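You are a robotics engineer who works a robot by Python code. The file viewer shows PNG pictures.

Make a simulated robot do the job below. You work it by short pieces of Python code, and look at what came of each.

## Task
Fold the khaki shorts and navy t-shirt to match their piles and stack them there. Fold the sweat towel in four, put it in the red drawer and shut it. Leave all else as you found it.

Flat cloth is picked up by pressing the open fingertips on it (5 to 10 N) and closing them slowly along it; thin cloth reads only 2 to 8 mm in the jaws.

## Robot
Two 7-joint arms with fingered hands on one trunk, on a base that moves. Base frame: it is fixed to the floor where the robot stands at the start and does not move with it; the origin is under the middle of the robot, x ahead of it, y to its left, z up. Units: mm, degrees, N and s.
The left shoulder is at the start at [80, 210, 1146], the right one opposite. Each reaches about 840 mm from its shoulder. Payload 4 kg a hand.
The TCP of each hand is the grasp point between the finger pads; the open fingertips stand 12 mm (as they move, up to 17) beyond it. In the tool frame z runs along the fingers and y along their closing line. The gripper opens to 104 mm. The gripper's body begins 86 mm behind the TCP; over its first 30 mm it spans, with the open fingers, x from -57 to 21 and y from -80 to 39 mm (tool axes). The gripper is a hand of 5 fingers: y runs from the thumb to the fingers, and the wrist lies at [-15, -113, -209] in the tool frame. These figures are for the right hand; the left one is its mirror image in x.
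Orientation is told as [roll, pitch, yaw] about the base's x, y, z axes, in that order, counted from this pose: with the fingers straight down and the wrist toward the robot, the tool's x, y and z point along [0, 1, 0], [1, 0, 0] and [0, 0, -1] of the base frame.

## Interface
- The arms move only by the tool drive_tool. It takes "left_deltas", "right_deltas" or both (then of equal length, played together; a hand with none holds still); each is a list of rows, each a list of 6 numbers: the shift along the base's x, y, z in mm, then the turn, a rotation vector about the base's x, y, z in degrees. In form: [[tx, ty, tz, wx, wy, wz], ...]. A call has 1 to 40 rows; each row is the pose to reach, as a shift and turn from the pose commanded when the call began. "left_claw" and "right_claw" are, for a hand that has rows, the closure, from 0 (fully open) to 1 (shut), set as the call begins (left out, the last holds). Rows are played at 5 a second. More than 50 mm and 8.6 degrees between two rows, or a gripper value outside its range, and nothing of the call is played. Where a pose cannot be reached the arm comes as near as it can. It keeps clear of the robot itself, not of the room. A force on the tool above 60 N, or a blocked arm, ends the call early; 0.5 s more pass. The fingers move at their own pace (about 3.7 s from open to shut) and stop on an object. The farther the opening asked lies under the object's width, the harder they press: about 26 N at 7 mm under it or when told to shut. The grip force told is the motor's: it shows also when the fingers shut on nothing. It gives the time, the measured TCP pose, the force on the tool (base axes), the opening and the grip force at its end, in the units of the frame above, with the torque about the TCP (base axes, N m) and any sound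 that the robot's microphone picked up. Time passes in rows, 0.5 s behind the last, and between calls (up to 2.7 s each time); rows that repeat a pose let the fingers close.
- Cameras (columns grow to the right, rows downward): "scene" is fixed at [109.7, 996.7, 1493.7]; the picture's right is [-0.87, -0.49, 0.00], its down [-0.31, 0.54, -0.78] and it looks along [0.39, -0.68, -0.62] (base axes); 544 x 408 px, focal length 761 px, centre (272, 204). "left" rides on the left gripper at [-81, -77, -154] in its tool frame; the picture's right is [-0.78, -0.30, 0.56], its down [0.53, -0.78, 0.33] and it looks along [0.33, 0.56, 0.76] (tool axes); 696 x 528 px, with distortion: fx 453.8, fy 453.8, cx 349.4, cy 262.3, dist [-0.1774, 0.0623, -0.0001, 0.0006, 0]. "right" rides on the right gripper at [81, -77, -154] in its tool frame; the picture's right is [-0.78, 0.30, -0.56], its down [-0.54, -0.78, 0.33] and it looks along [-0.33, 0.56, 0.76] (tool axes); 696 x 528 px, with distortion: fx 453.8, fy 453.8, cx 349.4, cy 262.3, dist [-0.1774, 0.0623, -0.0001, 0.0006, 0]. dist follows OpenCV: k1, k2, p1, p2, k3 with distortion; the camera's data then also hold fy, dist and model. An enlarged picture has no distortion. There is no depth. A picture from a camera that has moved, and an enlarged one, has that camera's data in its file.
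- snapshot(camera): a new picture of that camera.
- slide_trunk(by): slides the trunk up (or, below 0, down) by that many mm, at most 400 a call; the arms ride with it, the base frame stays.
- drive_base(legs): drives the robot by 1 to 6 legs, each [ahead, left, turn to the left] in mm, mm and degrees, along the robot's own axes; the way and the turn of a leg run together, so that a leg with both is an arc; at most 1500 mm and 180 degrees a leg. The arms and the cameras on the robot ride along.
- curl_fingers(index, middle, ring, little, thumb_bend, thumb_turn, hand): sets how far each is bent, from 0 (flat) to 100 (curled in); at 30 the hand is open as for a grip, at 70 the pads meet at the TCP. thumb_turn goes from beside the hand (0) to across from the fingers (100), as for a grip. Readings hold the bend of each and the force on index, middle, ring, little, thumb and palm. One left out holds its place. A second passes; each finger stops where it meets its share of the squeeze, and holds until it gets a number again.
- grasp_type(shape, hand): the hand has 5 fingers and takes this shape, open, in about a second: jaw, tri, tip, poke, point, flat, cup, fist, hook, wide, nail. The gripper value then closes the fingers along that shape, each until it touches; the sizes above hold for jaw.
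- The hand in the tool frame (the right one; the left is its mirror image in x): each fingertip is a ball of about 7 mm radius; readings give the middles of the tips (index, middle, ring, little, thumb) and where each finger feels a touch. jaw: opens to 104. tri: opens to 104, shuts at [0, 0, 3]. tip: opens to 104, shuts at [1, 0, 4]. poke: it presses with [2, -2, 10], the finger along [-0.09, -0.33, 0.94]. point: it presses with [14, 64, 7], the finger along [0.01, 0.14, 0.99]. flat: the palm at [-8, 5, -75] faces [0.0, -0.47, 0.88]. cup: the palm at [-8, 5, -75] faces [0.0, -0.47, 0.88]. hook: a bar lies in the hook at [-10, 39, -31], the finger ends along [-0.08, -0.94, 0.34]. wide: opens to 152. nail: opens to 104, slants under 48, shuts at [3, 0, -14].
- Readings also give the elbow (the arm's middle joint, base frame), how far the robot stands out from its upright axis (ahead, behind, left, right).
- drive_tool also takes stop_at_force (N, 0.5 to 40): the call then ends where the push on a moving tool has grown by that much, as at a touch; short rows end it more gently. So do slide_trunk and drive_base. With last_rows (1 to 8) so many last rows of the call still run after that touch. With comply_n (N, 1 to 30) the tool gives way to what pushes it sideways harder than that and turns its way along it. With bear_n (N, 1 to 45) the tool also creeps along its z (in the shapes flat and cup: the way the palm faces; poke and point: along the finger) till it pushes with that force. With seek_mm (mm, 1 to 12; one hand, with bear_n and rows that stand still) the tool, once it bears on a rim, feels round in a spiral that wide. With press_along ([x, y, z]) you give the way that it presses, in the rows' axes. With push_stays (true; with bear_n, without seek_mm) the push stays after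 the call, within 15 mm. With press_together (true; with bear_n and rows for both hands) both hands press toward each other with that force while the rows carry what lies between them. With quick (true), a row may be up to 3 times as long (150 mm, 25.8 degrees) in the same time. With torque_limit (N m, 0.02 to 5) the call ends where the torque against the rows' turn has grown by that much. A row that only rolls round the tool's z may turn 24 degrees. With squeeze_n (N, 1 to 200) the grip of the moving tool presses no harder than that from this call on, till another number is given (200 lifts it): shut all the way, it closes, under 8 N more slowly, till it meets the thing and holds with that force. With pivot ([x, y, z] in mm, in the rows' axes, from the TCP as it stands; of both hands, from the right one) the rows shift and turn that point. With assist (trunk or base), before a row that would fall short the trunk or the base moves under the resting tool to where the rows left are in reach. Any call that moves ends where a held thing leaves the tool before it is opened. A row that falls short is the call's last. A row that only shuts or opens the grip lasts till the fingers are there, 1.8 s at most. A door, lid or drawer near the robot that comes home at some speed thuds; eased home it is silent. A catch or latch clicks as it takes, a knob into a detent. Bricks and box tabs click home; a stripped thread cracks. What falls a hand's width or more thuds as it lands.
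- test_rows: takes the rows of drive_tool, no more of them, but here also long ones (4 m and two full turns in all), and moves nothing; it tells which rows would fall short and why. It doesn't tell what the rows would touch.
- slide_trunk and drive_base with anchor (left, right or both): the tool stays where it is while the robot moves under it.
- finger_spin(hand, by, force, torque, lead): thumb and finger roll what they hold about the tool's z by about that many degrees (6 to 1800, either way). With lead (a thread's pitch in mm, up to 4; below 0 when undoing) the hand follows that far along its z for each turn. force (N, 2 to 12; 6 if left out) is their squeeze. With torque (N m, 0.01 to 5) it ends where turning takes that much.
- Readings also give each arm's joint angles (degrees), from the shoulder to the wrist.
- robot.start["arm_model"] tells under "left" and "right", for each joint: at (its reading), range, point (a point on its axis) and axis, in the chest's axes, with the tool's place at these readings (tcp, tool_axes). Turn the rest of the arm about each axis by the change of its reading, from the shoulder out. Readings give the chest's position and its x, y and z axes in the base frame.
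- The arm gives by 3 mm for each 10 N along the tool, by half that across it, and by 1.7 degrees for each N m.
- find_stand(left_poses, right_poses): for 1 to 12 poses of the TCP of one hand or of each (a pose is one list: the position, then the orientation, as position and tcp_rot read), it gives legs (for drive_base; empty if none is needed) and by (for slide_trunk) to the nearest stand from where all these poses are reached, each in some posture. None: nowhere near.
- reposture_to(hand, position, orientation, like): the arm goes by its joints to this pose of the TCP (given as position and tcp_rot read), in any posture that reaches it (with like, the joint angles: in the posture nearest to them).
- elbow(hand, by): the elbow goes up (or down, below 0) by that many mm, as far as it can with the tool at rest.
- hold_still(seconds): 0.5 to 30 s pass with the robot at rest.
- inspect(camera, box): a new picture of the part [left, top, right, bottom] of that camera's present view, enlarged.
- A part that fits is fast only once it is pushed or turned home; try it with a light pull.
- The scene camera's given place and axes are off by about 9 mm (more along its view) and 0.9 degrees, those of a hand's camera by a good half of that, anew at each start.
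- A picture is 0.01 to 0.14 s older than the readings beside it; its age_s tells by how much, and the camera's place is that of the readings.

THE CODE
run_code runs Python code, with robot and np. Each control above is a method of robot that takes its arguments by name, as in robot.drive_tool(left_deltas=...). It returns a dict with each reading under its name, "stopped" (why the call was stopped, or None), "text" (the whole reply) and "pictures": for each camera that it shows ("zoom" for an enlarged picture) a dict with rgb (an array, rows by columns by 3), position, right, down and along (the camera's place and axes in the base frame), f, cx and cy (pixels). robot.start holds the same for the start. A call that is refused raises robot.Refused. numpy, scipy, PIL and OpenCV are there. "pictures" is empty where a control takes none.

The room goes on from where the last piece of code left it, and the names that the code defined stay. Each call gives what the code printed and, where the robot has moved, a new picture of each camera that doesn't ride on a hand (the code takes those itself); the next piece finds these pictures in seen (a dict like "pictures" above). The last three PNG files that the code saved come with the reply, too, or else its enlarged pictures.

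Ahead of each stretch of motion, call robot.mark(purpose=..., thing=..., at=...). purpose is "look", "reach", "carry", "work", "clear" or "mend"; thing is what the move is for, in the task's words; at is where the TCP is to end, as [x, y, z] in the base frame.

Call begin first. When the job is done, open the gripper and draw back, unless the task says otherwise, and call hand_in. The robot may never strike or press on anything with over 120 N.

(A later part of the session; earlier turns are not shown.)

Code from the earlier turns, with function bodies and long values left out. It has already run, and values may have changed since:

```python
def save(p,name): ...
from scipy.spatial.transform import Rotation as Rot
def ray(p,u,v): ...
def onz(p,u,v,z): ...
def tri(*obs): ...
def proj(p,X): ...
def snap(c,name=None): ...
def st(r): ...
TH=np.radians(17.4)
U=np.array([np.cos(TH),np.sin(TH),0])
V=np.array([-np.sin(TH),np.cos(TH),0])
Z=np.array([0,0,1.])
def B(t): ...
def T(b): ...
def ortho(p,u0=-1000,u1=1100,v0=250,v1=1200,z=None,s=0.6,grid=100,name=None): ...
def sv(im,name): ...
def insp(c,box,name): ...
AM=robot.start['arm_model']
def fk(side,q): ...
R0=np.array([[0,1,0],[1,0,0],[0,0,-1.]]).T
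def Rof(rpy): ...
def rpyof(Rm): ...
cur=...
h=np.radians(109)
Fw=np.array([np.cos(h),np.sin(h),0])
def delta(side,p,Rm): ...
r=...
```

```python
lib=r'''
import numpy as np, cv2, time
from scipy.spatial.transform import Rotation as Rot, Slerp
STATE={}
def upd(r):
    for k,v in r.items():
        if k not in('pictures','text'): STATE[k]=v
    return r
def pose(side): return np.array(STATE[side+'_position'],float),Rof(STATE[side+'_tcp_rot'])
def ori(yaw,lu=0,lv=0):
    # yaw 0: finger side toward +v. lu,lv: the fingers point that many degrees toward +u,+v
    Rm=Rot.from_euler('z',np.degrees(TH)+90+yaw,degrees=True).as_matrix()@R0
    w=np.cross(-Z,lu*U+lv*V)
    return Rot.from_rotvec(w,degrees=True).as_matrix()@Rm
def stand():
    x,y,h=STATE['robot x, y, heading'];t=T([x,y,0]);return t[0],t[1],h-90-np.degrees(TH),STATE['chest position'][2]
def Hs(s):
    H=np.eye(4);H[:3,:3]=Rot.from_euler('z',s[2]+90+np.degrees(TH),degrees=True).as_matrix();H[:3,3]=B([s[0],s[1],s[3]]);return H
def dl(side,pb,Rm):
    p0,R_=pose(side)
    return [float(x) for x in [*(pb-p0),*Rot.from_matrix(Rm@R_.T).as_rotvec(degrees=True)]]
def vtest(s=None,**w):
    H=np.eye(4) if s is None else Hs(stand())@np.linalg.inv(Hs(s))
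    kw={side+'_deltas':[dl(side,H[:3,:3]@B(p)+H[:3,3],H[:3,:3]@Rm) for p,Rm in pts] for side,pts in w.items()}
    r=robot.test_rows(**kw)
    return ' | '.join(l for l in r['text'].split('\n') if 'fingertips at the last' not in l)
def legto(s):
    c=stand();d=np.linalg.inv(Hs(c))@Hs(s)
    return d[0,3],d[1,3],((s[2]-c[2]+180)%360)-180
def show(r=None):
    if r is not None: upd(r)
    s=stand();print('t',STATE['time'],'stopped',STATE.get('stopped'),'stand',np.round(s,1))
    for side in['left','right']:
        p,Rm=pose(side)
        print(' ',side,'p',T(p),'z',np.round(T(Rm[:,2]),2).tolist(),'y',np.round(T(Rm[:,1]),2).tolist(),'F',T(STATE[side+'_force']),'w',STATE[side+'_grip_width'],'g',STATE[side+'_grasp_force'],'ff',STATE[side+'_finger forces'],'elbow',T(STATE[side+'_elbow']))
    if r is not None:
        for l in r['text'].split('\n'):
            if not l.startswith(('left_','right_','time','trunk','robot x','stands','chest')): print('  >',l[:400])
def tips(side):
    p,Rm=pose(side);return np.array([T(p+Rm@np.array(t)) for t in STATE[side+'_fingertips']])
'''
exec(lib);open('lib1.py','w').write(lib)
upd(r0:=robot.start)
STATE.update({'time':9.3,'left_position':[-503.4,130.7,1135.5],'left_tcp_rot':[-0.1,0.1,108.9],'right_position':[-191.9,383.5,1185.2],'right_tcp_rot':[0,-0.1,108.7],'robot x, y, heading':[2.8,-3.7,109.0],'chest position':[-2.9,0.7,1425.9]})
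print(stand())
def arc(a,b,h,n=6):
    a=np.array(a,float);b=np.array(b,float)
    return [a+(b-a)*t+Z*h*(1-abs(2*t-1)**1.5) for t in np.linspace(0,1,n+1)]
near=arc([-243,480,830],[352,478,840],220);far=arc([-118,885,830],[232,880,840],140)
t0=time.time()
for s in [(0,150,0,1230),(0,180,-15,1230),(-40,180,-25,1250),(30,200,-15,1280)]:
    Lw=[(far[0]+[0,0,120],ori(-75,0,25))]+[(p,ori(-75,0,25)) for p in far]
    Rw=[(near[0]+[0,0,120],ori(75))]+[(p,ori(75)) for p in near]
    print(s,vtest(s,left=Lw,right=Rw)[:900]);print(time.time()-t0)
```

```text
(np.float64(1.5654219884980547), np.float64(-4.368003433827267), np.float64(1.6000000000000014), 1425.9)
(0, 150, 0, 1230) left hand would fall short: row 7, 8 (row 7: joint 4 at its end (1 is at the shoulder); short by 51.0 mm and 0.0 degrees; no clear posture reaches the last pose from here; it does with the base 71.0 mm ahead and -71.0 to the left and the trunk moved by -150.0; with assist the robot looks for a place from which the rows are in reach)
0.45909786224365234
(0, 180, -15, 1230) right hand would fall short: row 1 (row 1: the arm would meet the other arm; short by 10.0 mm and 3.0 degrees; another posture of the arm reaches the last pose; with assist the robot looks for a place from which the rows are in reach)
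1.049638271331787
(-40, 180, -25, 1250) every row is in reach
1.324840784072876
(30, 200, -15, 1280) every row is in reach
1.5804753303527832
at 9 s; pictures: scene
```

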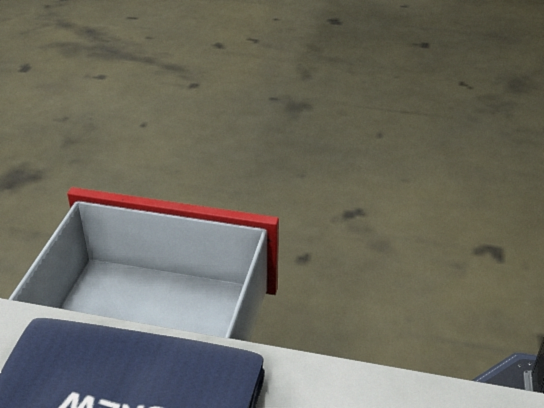

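```python
near=arc([-243,478,828],[352,476,840],220);far=arc([-112,900,828],[232,895,840],140)
import itertools
for tilt in [10,20]:
  for hd in [-10,-20,-30]:
    row=[]
    for su,sv_,sz in itertools.product([-20,40],[200,250],[1220,1280]):
        Lw=[(far[0]+[0,0,120],ori(-85,0,tilt))]+[(p,ori(-85,0,tilt)) for p in far]
        Rw=[(near[0]+[0,0,120],ori(85))]+[(p,ori(85)) for p in near]
        t=vtest((su,sv_,hd,sz),left=Lw,right=Rw)
        row.append(f'{su},{sv_},{sz}:'+('OK' if t.startswith('every') else t[:1]+t.split('short: ')[1][:42]))
    print(tilt,hd,*row,sep='\n    ')
```

```text
10
    -10
    -20,200,1220:lrow 7, 8 (row 7: joint 4 at its end (1 is 
    -20,200,1280:lrow 7, 8 (row 7: joint 4 at its end (1 is 
    -20,250,1220:lrow 8 (row 8: joint 4 at its end (1 is at 
    -20,250,1280:lrow 8 (row 8: joint 4 at its end (1 is at 
    40,200,1220:lrow 8 (row 8: joint 4 at its end (1 is at 
    40,200,1280:lrow 2, 7, 8 (row 2: joint 4 at its end (1 
    40,250,1220:rrow 1 (row 1: the arm would meet the other
    40,250,1280:lrow 8 (row 8: joint 4 at its end (1 is at 
10
    -20
    -20,200,1220:lrow 8 (row 8: joint 4 at its end (1 is at 
    -20,200,1280:lrow 8 (row 8: joint 4 at its end (1 is at 
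    -20,250,1220:OK
    -20,250,1280:OK
    40,200,1220:rrow 1, 2 (row 1: the arm would meet the ot
    40,200,1280:lrow 8 (row 8: joint 4 at its end (1 is at 
    40,250,1220:lrow 1 (row 1: the arm would meet the other
    40,250,1280:rrow 1 (row 1: the arm would meet the other
10
    -30
    -20,200,1220:rrow 1 (row 1: the arm would meet the other
    -20,200,1280:lrow 8 (row 8: joint 4 at its end (1 is at 
    -20,250,1220:rrow 1, 2 (row 1: the arm would meet the ot
    -20,250,1280:OK
    40,200,1220:lrow 2 (row 2: the arm would meet the other
    40,200,1280:rrow 1, 2 (row 1: the arm would meet the ot
    40,250,1220:lrow 2 (row 2: the arm would meet the other
    40,250,1280:rrow 1, 2 (row 1: the arm would meet the ot
20
    -10
    -20,200,1220:lrow 8 (row 8: joint 4 at its end (1 is at 
    -20,200,1280:lrow 7, 8 (row 7: joint 4 at its end (1 is 
    -20,250,1220:OK
    -20,250,1280:lrow 8 (row 8: joint 4 at its end (1 is at 
    40,200,1220:lrow 8 (row 8: joint 4 at its end (1 is at 
    40,200,1280:lrow 8 (row 8: joint 4 at its end (1 is at 
    40,250,1220:OK
    40,250,1280:OK
20
    -20
    -20,200,1220:OK
    -20,200,1280:lrow 8 (row 8: joint 4 at its end (1 is at 
    -20,250,1220:OK
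    -20,250,1280:OK
    40,200,1220:lrow 1 (row 1: the arm would meet the other
    40,200,1280:rrow 1, 2 (row 1: the arm would meet the ot
    40,250,1220:lrow 1 (row 1: the arm would meet the other
    40,250,1280:rrow 1, 2 (row 1: the arm would meet the ot
20
    -30
    -20,200,1220:rrow 1, 2 (row 1: the arm would meet the ot
    -20,200,1280:OK
    -20,250,1220:lrow 2 (row 2: the arm would meet the other
    -20,250,1280:rrow 1, 2 (row 1: the arm would meet the ot
    40,200,1220:lrow 1 (row 1: the arm would meet the other
    40,200,1280:lrow 1 (row 1: the arm would meet the other
    40,250,1220:lrow 2 (row 2: the arm would meet the other
    40,250,1280:lrow 2 (row 2: the arm would meet the other
at 9 s; pictures: scene
```

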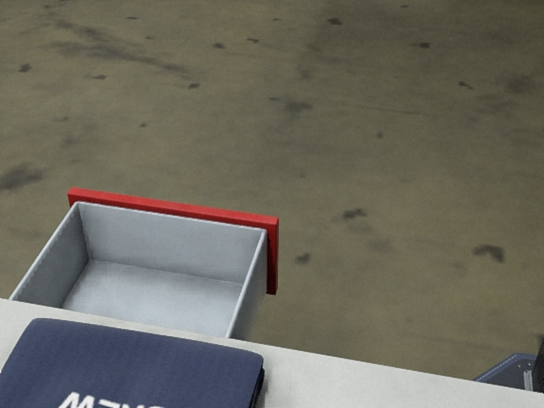

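```python
lib2=r'''
def drive(s,**kw):
    dx,dy,th=legto(s);t=np.radians(th)
    if abs(t)>1e-4:
        Vm=np.array([[np.sin(t)/t,-(1-np.cos(t))/t],[(1-np.cos(t))/t,np.sin(t)/t]]);dx,dy=np.linalg.solve(Vm,[dx,dy])
    r=robot.drive_base(legs=[[float(dx),float(dy),float(th)]],**kw);show(r);return r
def trunk(z,**kw):
    r=robot.slide_trunk(by=float(z-STATE['chest position'][2]),**kw);show(r);return r
def mark(purpose,thing,at):
    robot.mark(purpose=purpose,thing=thing,at=[round(float(x)) for x in B(at)])
def rows(step=45,ang=8,ease=True,hold=0,**w):
    # waypoints (table position, rotation or None), same count for both hands; even speed along the path
    tr={}
    for side,pts in w.items():
        p0,R_=pose(side);ps=[p0];Rs=[R_]
        for p,Rm in pts:
            ps.append(ps[-1] if p is None else B(p));Rs.append(Rs[-1] if Rm is None else Rm)
        tr[side]=(np.array(ps),Rot.from_matrix(np.array(Rs)))
    n=len(ps)-1;seg=np.full(n,1e-3)
    for ps,Rs in tr.values():
        seg=np.maximum(seg,np.linalg.norm(np.diff(ps,axis=0),axis=1)/step)
        seg=np.maximum(seg,np.degrees((Rs[1:]*Rs[:-1].inv()).magnitude())/ang)
    cum=np.r_[0,np.cumsum(seg)];tot=cum[-1]
    if ease and tot>2:
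        k=int(np.ceil(tot-1));d=np.r_[0.5,np.ones(k),0.5]
    else: d=np.ones(max(1,int(np.ceil(tot))))
    ts=np.minimum(np.cumsum(d)/d.sum()*tot,tot);ts=np.r_[ts,[tot]*hold]
    out={}
    for side,(ps,Rs) in tr.items():
        Ri=Slerp(cum,Rs)(ts).as_matrix();pi=np.array([np.interp(ts,cum,ps[:,k]) for k in range(3)]).T
        out[side+'_deltas']=[dl(side,p,Rm) for p,Rm in zip(pi,Ri)]
    return out
def go(left=None,right=None,step=45,ang=8,ease=True,hold=0,test=False,force=False,**kw):
    w={k:v for k,v in(('left',left),('right',right)) if v is not None}
    rw=rows(step,ang,ease,hold,**w);n=len(next(iter(rw.values())))
    if n>40: raise ValueError('rows %d'%n)
    t=robot.test_rows(**rw)['text'];t=' | '.join(l for l in t.split('\n') if 'fingertips at the last' not in l)
    if test or not t.startswith('every'): print(n,'rows:',t)
    if test: return t
    if not t.startswith('every') and not force: raise RuntimeError('not in reach')
    t0=time.time();r=robot.drive_tool(**rw,**kw);print('rows',n,'wall %.0f'%(time.time()-t0));show(r);return r
def claw(w): return float(np.clip(1-w/104,0,1))
def here(side): return T(pose(side)[0])
'''
exec(lib2);open('lib2.py','w').write(lib2)
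mark('reach','khaki shorts',[-243,478,950])
t0=time.time()
drive((-20,250,-18,1426));trunk(1260);print(time.time()-t0)
L4=snap('left','a');R4=snap('right','b')
sv(np.vstack([ortho(L4),ortho(R4)]),'o1')
```

```text
t 11.9 stopped None stand [ -20.4  250.3  -17.8 1425.9]
  left p [-346.   657.8 1135.4] z [0.0, -0.0, -1.0] y [0.31, 0.95, -0.0] F [-1.7  1.  -0.5] w 103.7 g 0.2 ff [0.0, 0.0, 0.0, 0.0, 0.0, 0.1] elbow [-259.4  389.4 1132. ]
  right p [  55.   673.6 1184.8] z [0.0, 0.0, -1.0] y [0.31, 0.95, 0.0] F [ 1.2 -0.3  0.8] w 103.7 g 0.2 ff [0.0, 0.0, 0.0, 0.1, 0.0, 0.1] elbow [  56.   349.2 1179. ]
t 14.5 stopped None stand [ -20.3  250.1  -17.8 1259.6]
  left p [-346.   656.2  970.5] z [-0.0, -0.0, -1.0] y [0.31, 0.95, -0.0] F [-0.3  1.4  0.4] w 103.7 g 0.1 ff [0.1, 0.0, 0.0, 0.0, 0.2, 0.0] elbow [-260.7  388.7  966. ]
  right p [  55.2  672.  1020.6] z [0.0, 0.0, -1.0] y [0.31, 0.95, 0.0] F [ 0.1 -2.1  0.2] w 103.7 g 0.0 ff [0.1, 0.0, 0.0, 0.0, 0.1, 0.0] elbow [  55.3  350.5 1013. ]
4.800847768783569
at 14 s; pictures: scene, a.png, b.png, o1.png
```

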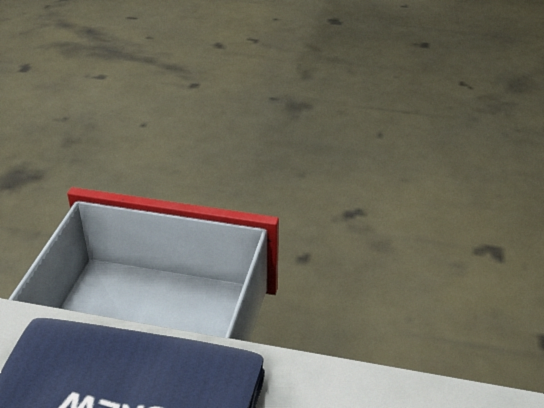

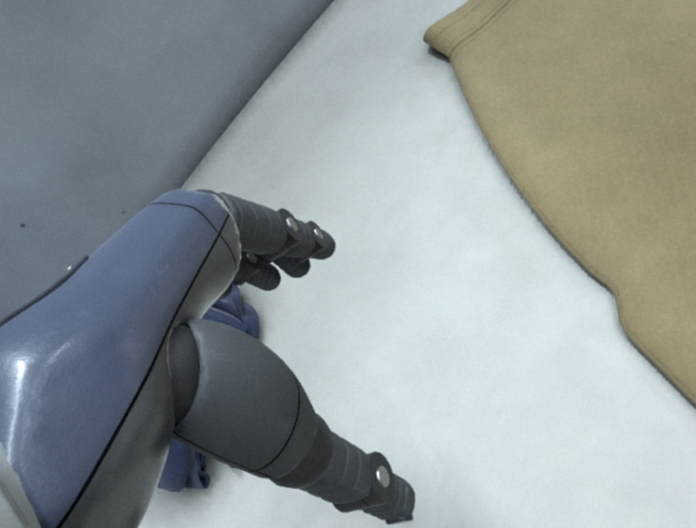

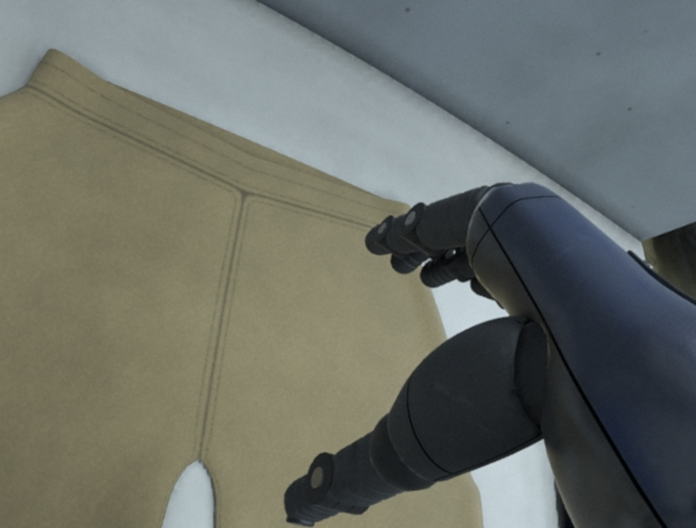

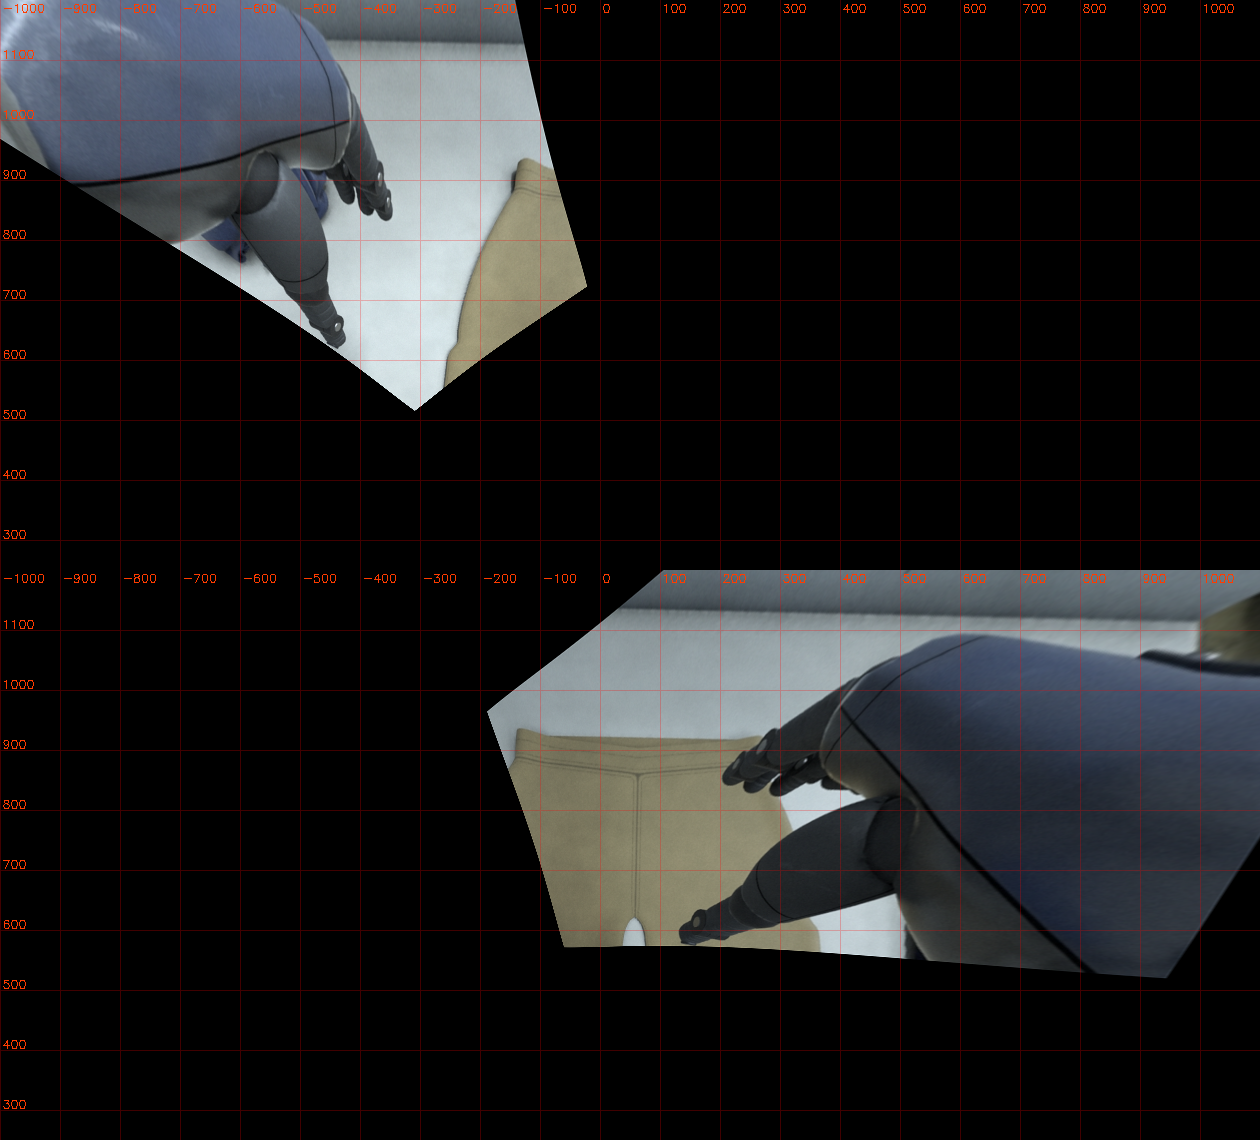

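```python
mark('reach','khaki shorts',[-243,478,875])
OL=ori(-85,0,10);OR=ori(85)
Lw=[([-112,890,885],OL)];Rw=[([-243,478,875],OR)]
r=go(left=Lw,right=Rw,left_claw=claw(44),right_claw=claw(44))
L5=snap('left','a');R5=snap('right','b')
print(tips('left'),tips('right'))
sv(np.hstack([ortho(L5,-300,100,700,1050,z=822,s=1.6,grid=50),ortho(R5,-400,0,330,680,z=822,s=1.6,grid=50)]),'o1')
```

```text
rows 14 wall 4
t 18.4 stopped None stand [ -20.3  250.1  -17.8 1259.6]
  left p [-111.5  889.6  884.8] z [0.0, 0.17, -0.98] y [1.0, 0.09, 0.02] F [-0.4  0.1  0.2] w 44.4 g 0.1 ff [0.1, 0.1, 0.1, 0.1, 0.1, 0.0] elbow [-299.7  568.6 1040. ]
  right p [-242.4  477.6  874.5] z [-0.0, -0.01, -1.0] y [-1.0, 0.09, 0.0] F [-0.5  0.6 -0.9] w 44.9 g 0.1 ff [0.1, 0.0, 0.0, 0.0, 0.0, 0.0] elbow [ 87.6 296.4 984. ]
  > left joints allow a turn about the tool's z of: [90.0, -20.0]
  > right joints allow a turn about the tool's z of: [150.0, -60.0]
[[ -83.   886.9  881. ]
 [ -83.7  903.3  883.6]
 [ -84.6  919.2  889.9]
 [ -84.1  930.9  904.2]
 [-141.7  886.9  881.2]] [[-271.9  474.2  870.5]
 [-269.8  491.3  870.1]
 [-268.9  506.5  874.5]
 [-270.2  522.2  886. ]
 [-212.7  474.8  871.7]]
at 18 s; pictures: scene, a.png, b.png, o1.png
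```

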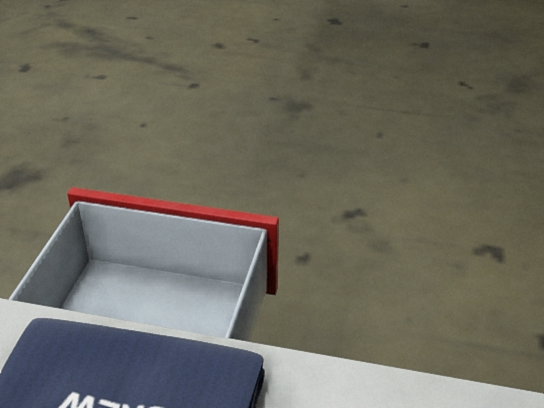

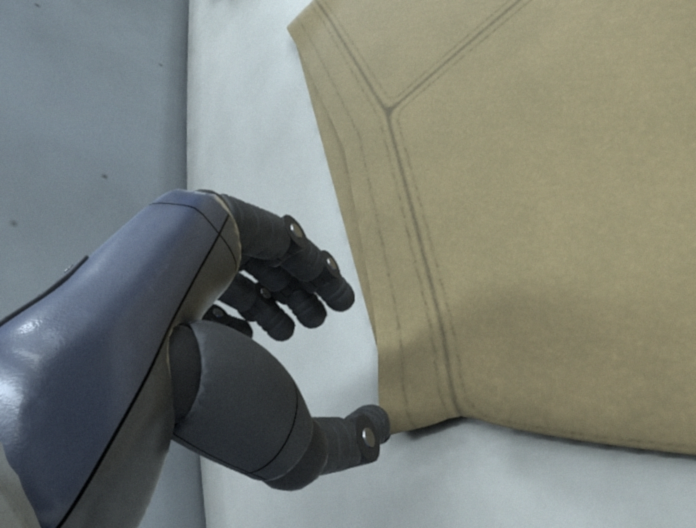

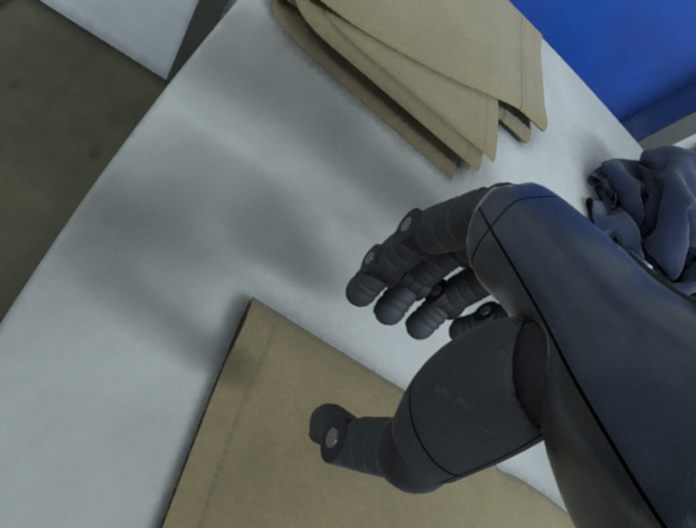

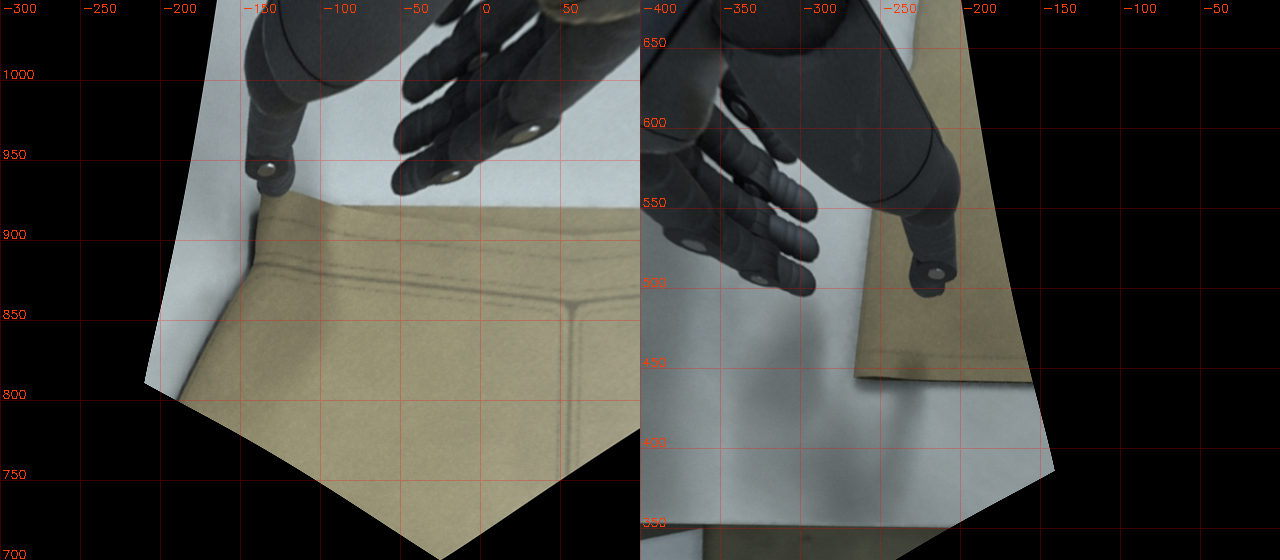

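```python
r=go(left=[([-120,892,842],OL)],right=[([-242,476,842],OR)],step=25)
z6=[[0,0,0,0,0,0]]*6
r=robot.drive_tool(left_deltas=z6,right_deltas=z6,bear_n=7,press_along=[0,0,-1]);show(r)
print(tips('left'),tips('right'))
L6=snap('left','a');R6=snap('right','b')
```

```text
rows 2 wall 2
t 19.3 stopped None stand [ -20.3  250.1  -17.8 1259.6]
  left p [-119.9  891.9  841.8] z [-0.0, 0.17, -0.99] y [1.0, 0.08, 0.01] F [-1.1  0.4  1.6] w 44.4 g 0.2 ff [0.0, 0.0, 0.0, 0.1, 0.0, 0.0] elbow [-293.3  565.6 1035. ]
  right p [-242.4  475.9  841.2] z [-0.0, 0.0, -1.0] y [-1.0, 0.08, 0.0] F [ 0.1 -0.   1.6] w 44.9 g 0.1 ff [0.1, 0.1, 0.0, 0.0, 0.0, 0.0] elbow [ 98.1 293.1 979. ]
  > left joints allow a turn about the tool's z of: [60.0, -30.0]
  > right joints allow a turn about the tool's z of: [150.0, -60.0]
t 20.8 stopped None stand [ -20.3  250.1  -17.8 1259.7]
  left p [-120.4  891.6  834.7] z [-0.0, 0.17, -0.99] y [1.0, 0.08, 0.01] F [-0.8  0.4  3.5] w 44.6 g 0.0 ff [0.0, 0.0, 0.0, 0.1, 0.1, 0.0] elbow [-292.6  564.3 1034. ]
  right p [-242.4  475.9  833.8] z [-0.0, 0.0, -1.0] y [-1.0, 0.08, 0.0] F [ 0.6 -0.7  6.6] w 44.9 g 0.1 ff [0.1, 0.0, 0.0, 0.0, 0.1, 0.0] elbow [100.  292.5 979. ]
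  > left joints allow a turn about the tool's z of: [60.0, -30.0]
  > right joints allow a turn about the tool's z of: [140.0, -60.0]
[[ -91.   888.5  829.6]
 [ -92.6  905.1  833.3]
 [ -93.3  921.   839.5]
 [ -92.6  932.7  853.8]
 [-150.6  889.   831.3]] [[-271.9  472.2  829.8]
 [-270.   489.3  829.6]
 [-269.2  504.5  834.1]
 [-270.6  520.1  845.7]
 [-212.7  473.3  830.9]]
at 21 s; pictures: scene, a.png, b.png
```

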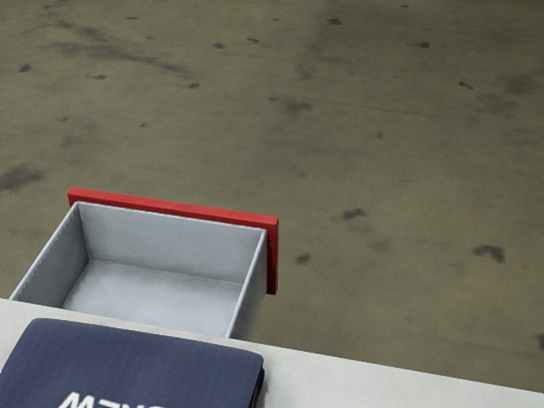

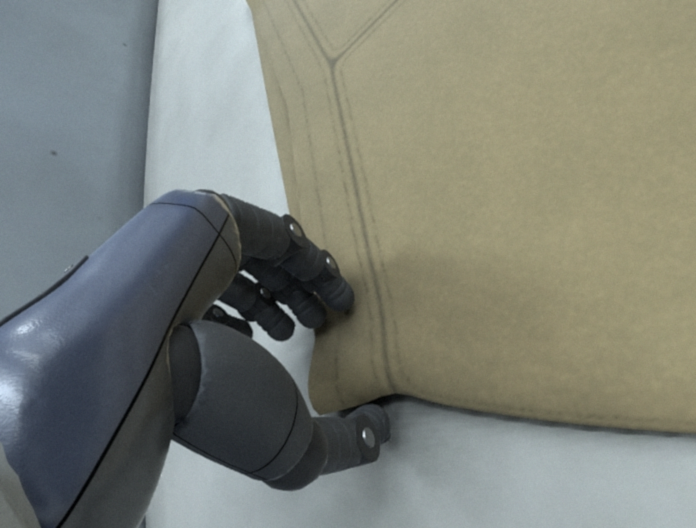

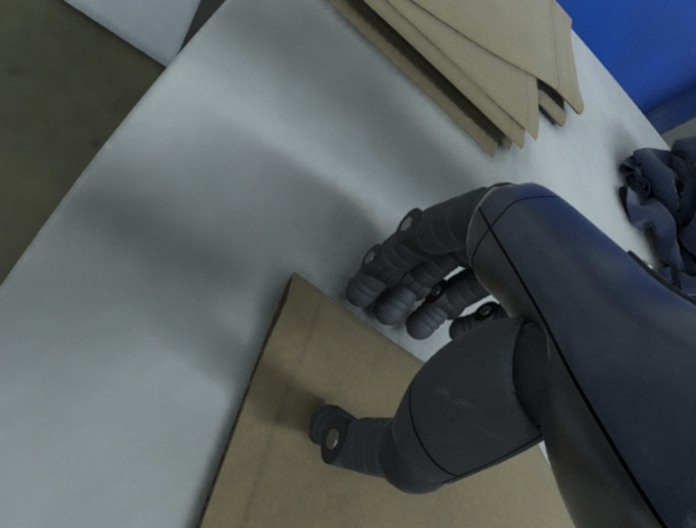

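```python
z4=[[0,0,0,0,0,0]]*4
r=robot.drive_tool(left_deltas=z4,right_deltas=z4,bear_n=8,press_along=[0,0,-1]);show(r)
sh=[[*B([min(15,15*(i+1)/8),0,0]),0,0,0] for i in range(11)]
r=robot.drive_tool(left_deltas=sh,right_deltas=sh,bear_n=7,press_along=[0,0,-1],left_claw=1,right_claw=1);show(r)
print(tips('left'),tips('right'))
L6=snap('left','a');R6=snap('right','b')
```

```text
t 22.0 stopped None stand [ -20.3  250.1  -17.8 1259.7]
  left p [-120.2  892.   834. ] z [0.0, 0.17, -0.98] y [1.0, 0.08, 0.02] F [-1.1 -0.5  8.6] w 44.9 g 0.0 ff [0.0, 0.0, 0.0, 0.0, 0.0, 0.0] elbow [-291.4  565.  1033. ]
  right p [-242.7  476.2  834. ] z [0.0, 0.0, -1.0] y [-1.0, 0.08, -0.0] F [ 1.2 -1.4  8.9] w 44.4 g 0.1 ff [0.0, 0.0, 0.0, 0.1, 0.0, 0.1] elbow [ 99.4 293.7 979. ]
  > left joints allow a turn about the tool's z of: [60.0, -30.0]
  > right joints allow a turn about the tool's z of: [140.0, -60.0]
t 24.5 stopped None stand [ -20.5  250.1  -17.8 1259.6]
  left p [-104.7  892.2  834.4] z [-0.0, 0.17, -0.98] y [1.0, 0.08, 0.01] F [-0.7 -0.7  6. ] w 0.0 g 25.5 ff [0.1, 0.0, 0.0, 0.0, 0.0, 0.0] elbow [-286.4  567.6 1033. ]
  right p [-227.3  476.5  834.9] z [-0.0, 0.01, -1.0] y [-1.0, 0.08, 0.01] F [-0.6  0.1  6.8] w 0.0 g 26.1 ff [0.0, 0.0, 0.1, 0.1, 0.1, 0.1] elbow [110.8 290.1 975. ]
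  > left joints allow a turn about the tool's z of: [60.0, -30.0]
  > right joints allow a turn about the tool's z of: [150.0, -60.0]
[[ -95.5  888.   830.7]
 [-101.3  904.4  831.4]
 [-106.2  920.   839.2]
 [-104.5  932.   853.4]
 [-112.2  890.2  830.6]] [[-231.6  471.9  830.6]
 [-230.6  488.5  829.9]
 [-224.8  503.2  833.7]
 [-225.3  519.5  847.3]
 [-216.2  476.9  831.3]]
at 25 s; pictures: scene, a.png, b.png
```

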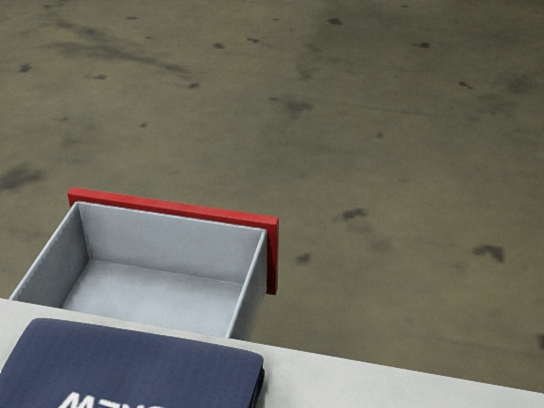

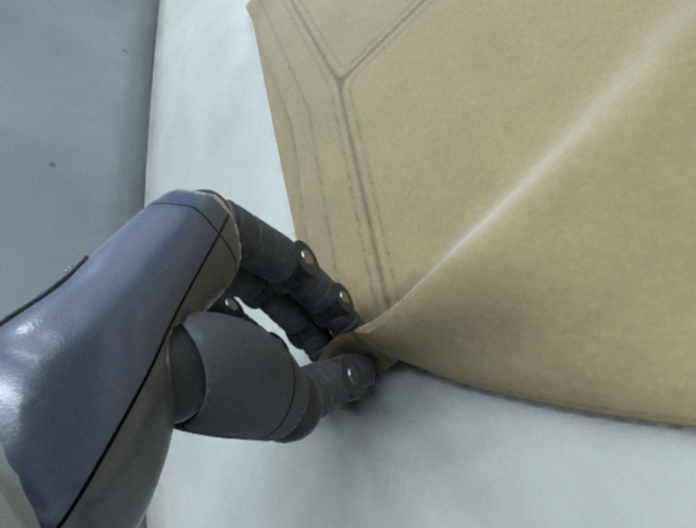

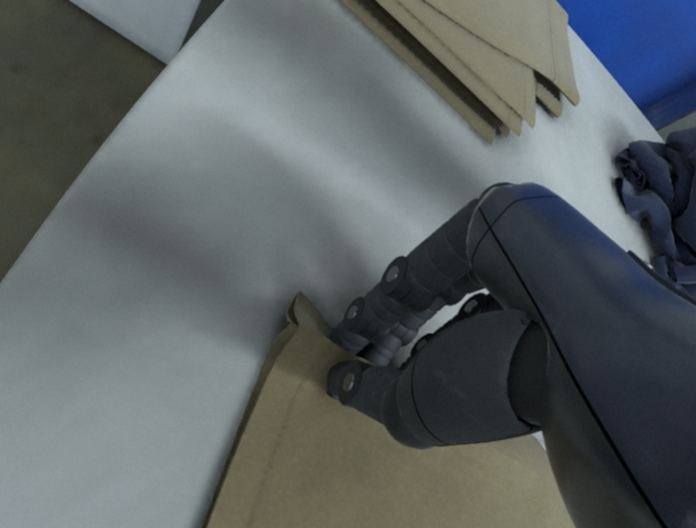

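```python
mark('work','khaki shorts',[315,474,845])
r=go(left=[([-92,892,860],OL),([-45,892,920],OL)],right=[([-207,476,868],OR),([-125,476,960],OR)],step=25)
L6=snap('left','a');R6=snap('right','b')
```

```text
rows 8 wall 23
t 26.6 stopped None stand [ -20.4  250.   -17.8 1259.6]
  left p [-45.7 891.6 915.8] z [-0.0, 0.17, -0.99] y [1.0, 0.08, 0.01] F [-2.1 -0.2 -1.7] w 0.0 g 25.9 ff [0.0, 0.0, 0.0, 0.0, 0.0, 0.0] elbow [-274.8  591.2 1050. ]
  right p [-124.5  475.6  956.6] z [0.01, 0.0, -1.0] y [-1.0, 0.08, -0.01] F [-0.4 -1.5 -0.1] w 0.0 g 25.9 ff [0.0, 0.1, 0.0, 0.0, 0.0, 0.0] elbow [125.3 296.1 971. ]
  > left joints allow a turn about the tool's z of: [70.0, -90.0]
  > right joints allow a turn about the tool's z of: [110.0, -110.0]
at 27 s; pictures: scene, a.png, b.png
```

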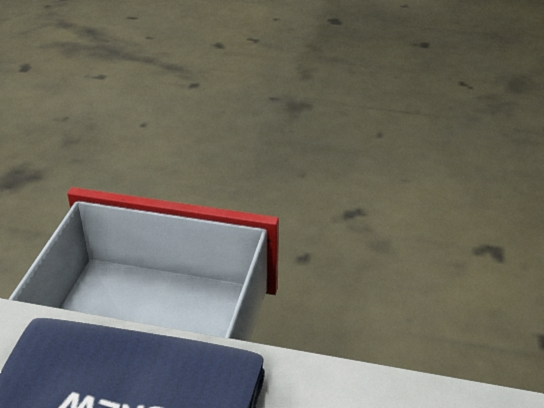

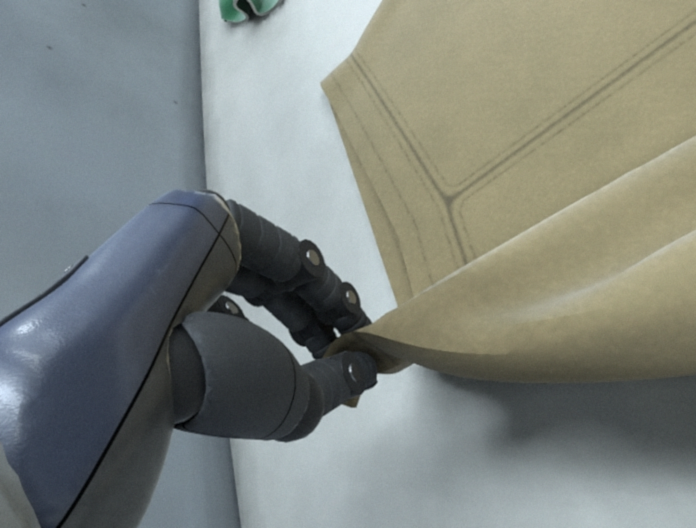

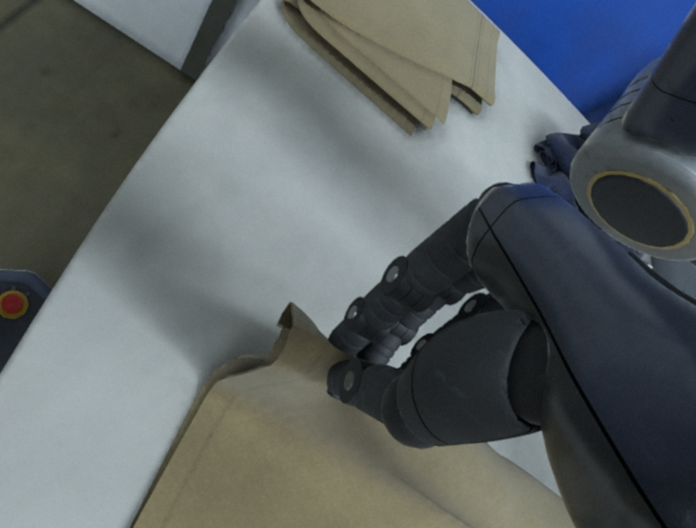

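```python
OL2=ori(-85,0,20)
r=go(left=[([10,892,955],OL),([55,892,965],OL),([105,891,945],ori(-85,0,15)),([160,890,905],OL2),([198,889,868],OL2)],
     right=[([-25,476,1030],OR),([55,476,1050],OR),([135,476,1020],OR),([230,475,945],OR),([302,474,872],OR)],step=30)
L6=snap('left','a');R6=snap('right','b')
sv(np.hstack([ortho(L6,0,450,650,1050,z=828,s=1.4,grid=50),ortho(R6,0,450,330,730,z=828,s=1.4,grid=50)]),'o1')
```

```text
rows 19 wall 73
t 32.2 stopped None stand [ -20.3  250.1  -17.8 1260.2]
  left p [198.5 888.4 868. ] z [0.0, 0.34, -0.94] y [1.0, 0.09, 0.03] F [-2.2 -0.7  0.8] w 0.0 g 26.1 ff [0.0, 0.0, 0.0, 0.0, 0.1, 0.1] elbow [-143.4  619.2 1072. ]
  right p [301.2 473.8 871.5] z [-0.0, -0.0, -1.0] y [-1.0, 0.09, 0.0] F [-0.8  0.4 -0.9] w 0.0 g 25.3 ff [0.0, 0.0, 0.0, 0.0, 0.0, 0.1] elbow [ 391.8  180.1 1041. ]
  > left joints allow a turn about the tool's z of: [30.0, -120.0]
  > right joints allow a turn about the tool's z of: [70.0, -170.0]
at 33 s; pictures: scene, a.png, b.png, o1.png
```

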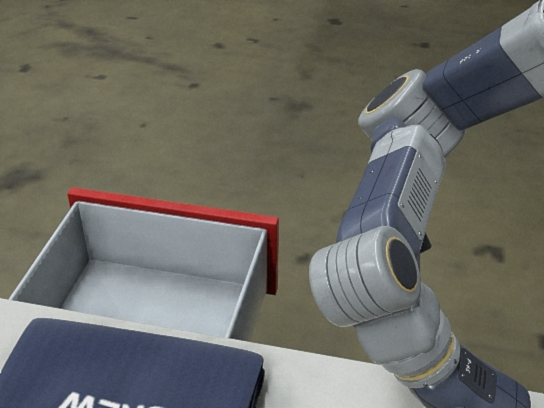

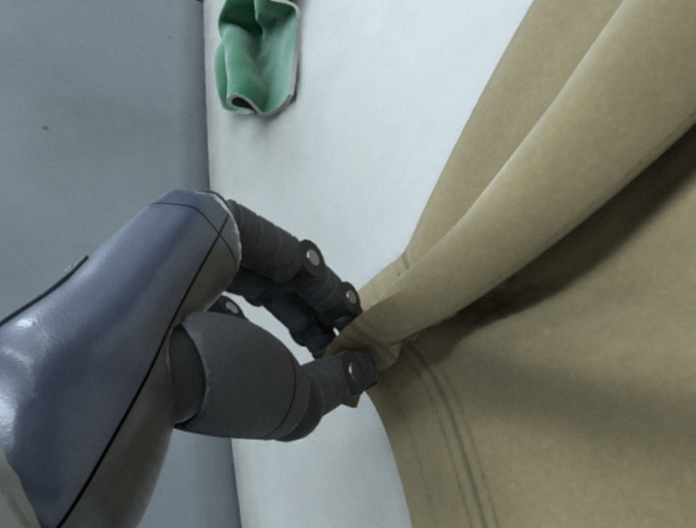

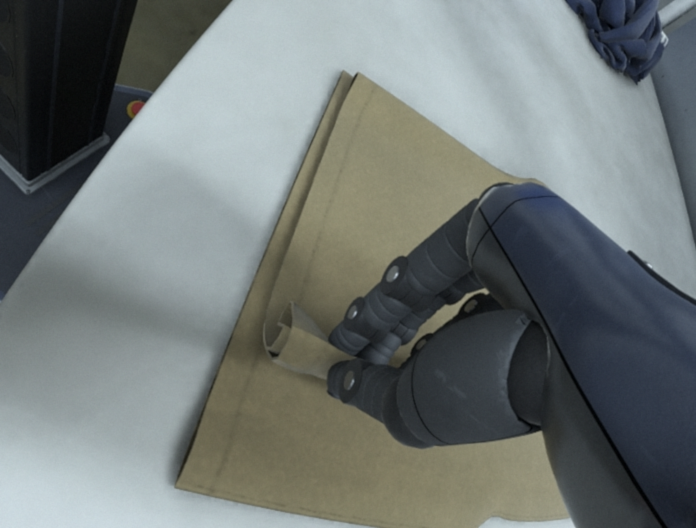

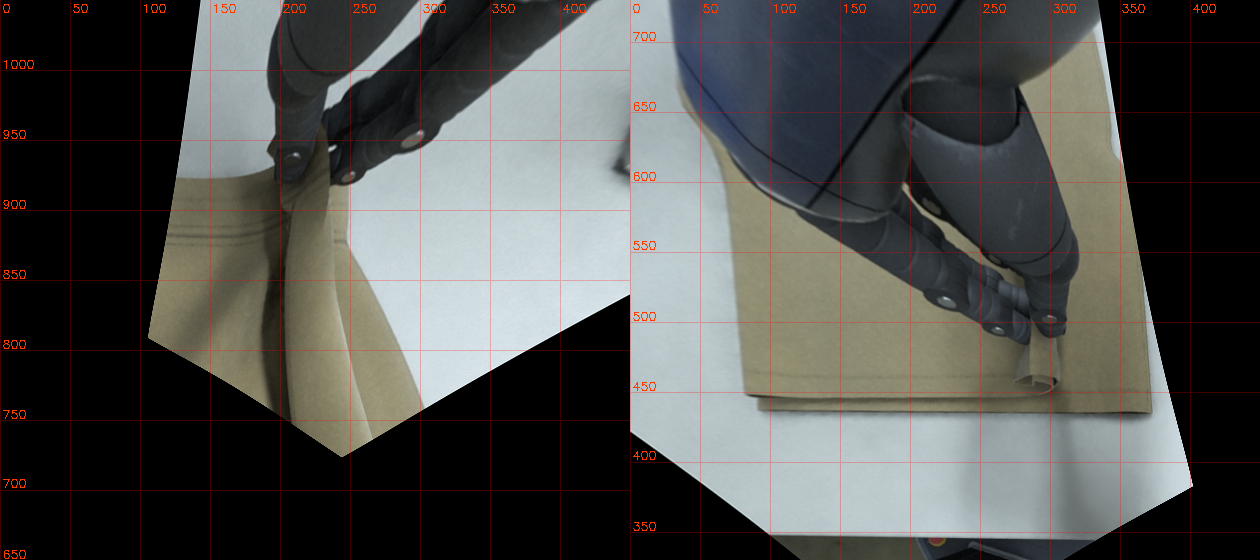

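```python
OR2=ori(85,-15,0)
OL3=ori(-85,-5,24)
go(left=[([213,887,845],OL3),([240,887,848],OL3),([255,880,900],OL3)],right=[([325,465,848],OR2),([360,465,850],OR2),([375,465,900],OR2)],test=True)
r=go(left=[([213,887,846],OL3)],right=[([325,465,848],OR2)],step=12,ang=5)
r=go(left=[([240,887,846],OL3)],right=[([355,465,848],OR2)],step=5,ease=False,left_claw=claw(36),right_claw=claw(36))
L6=snap('left','a');R6=snap('right','b')
sv(np.hstack([ortho(L6,0,450,650,1050,z=828,s=1.4,grid=50),ortho(R6,0,450,330,730,z=828,s=1.4,grid=50)]),'o1')
```

```text
5 rows: every row is in reach
rows 4 wall 20
t 34.2 stopped None stand [ -20.4  250.2  -17.8 1260.2]
  left p [213.1 887.4 846.3] z [-0.08, 0.41, -0.91] y [0.99, 0.09, -0.05] F [-1.5 -1.9  0.4] w 0.0 g 26.0 ff [0.0, 0.0, 0.1, 0.1, 0.0, 0.0] elbow [-120.9  617.4 1078. ]
  right p [325.2 465.3 848.6] z [-0.26, 0.0, -0.97] y [-0.96, 0.09, 0.26] F [-0.6 -0.5  0.2] w 0.0 g 26.3 ff [0.0, 0.0, 0.2, 0.0, 0.0, 0.0] elbow [ 387.9  184.4 1036. ]
  > left joints allow a turn about the tool's z of: [20.0, -100.0]
  > right joints allow a turn about the tool's z of: [30.0, -100.0]
rows 6 wall 23
t 36.2 stopped None stand [ -20.3  250.1  -17.8 1260.2]
  left p [240.  887.6 845.7] z [-0.09, 0.41, -0.91] y [0.99, 0.1, -0.05] F [-2.5 -0.4  0.6] w 36.8 g 0.2 ff [0.0, 0.1, 0.1, 0.1, 0.1, 0.0] elbow [ -90.5  617.3 1093. ]
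  right p [355.1 464.7 847.4] z [-0.26, -0.0, -0.97] y [-0.96, 0.09, 0.26] F [ 0.8 -1.5 -0.6] w 37.7 g 0.1 ff [0.0, 0.0, 0.1, 0.0, 0.0, 0.1] elbow [ 399.5  191.3 1044. ]
  > left joints allow a turn about the tool's z of: [20.0, -80.0]
  > right joints allow a turn about the tool's z of: [80.0, -90.0]
at 36 s; pictures: scene, a.png, b.png, o1.png
```

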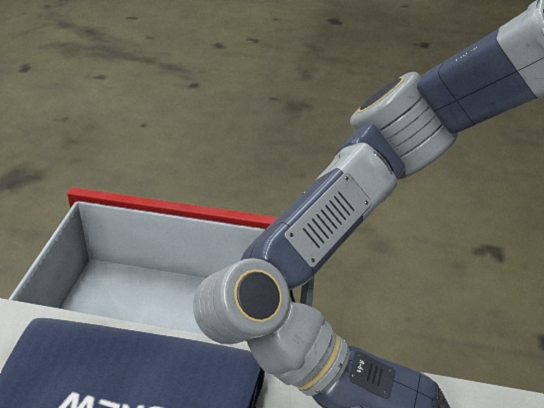

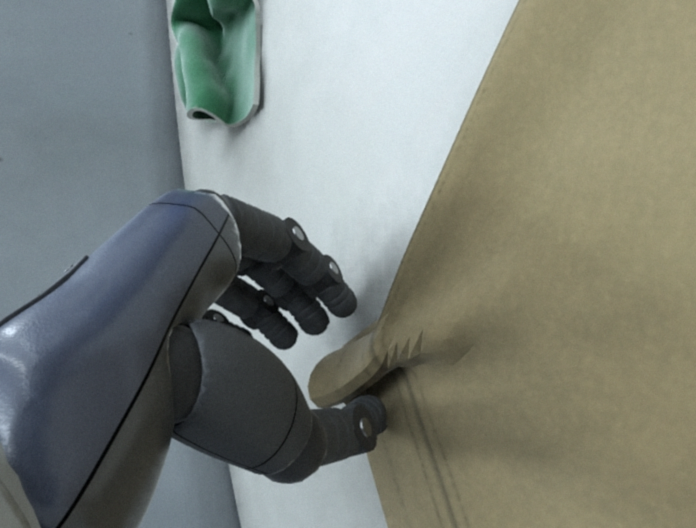

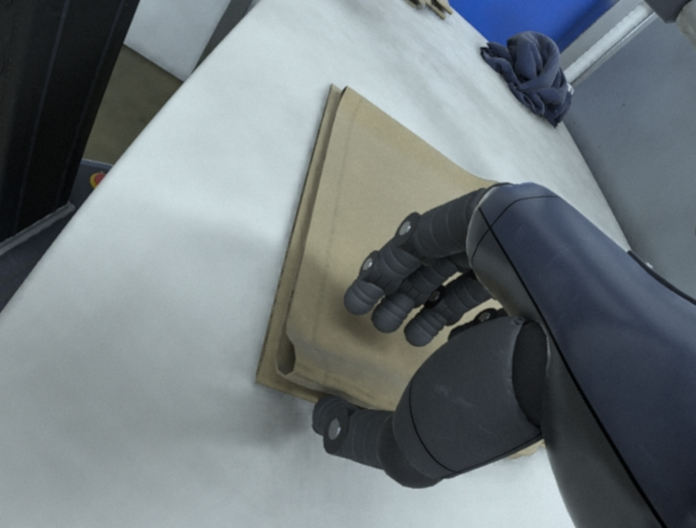

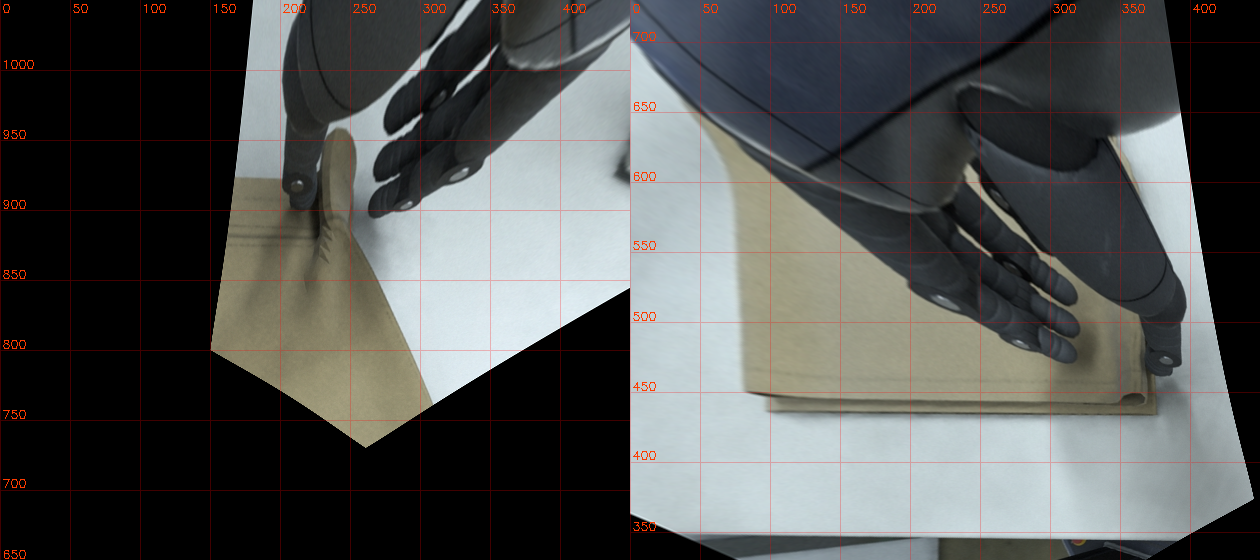

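```python
z1=insp('left',[280,280,500,460],'z1');print(tips('left'))
z2=insp('right',[230,300,400,440],'z2')
```

```text
[[264.8 885.3 838.8]
 [263.3 901.  845.3]
 [262.6 915.1 854.5]
 [264.7 924.8 873.5]
 [213.9 885.8 844.3]]
at 36 s; pictures: z1.png, z2.png
```

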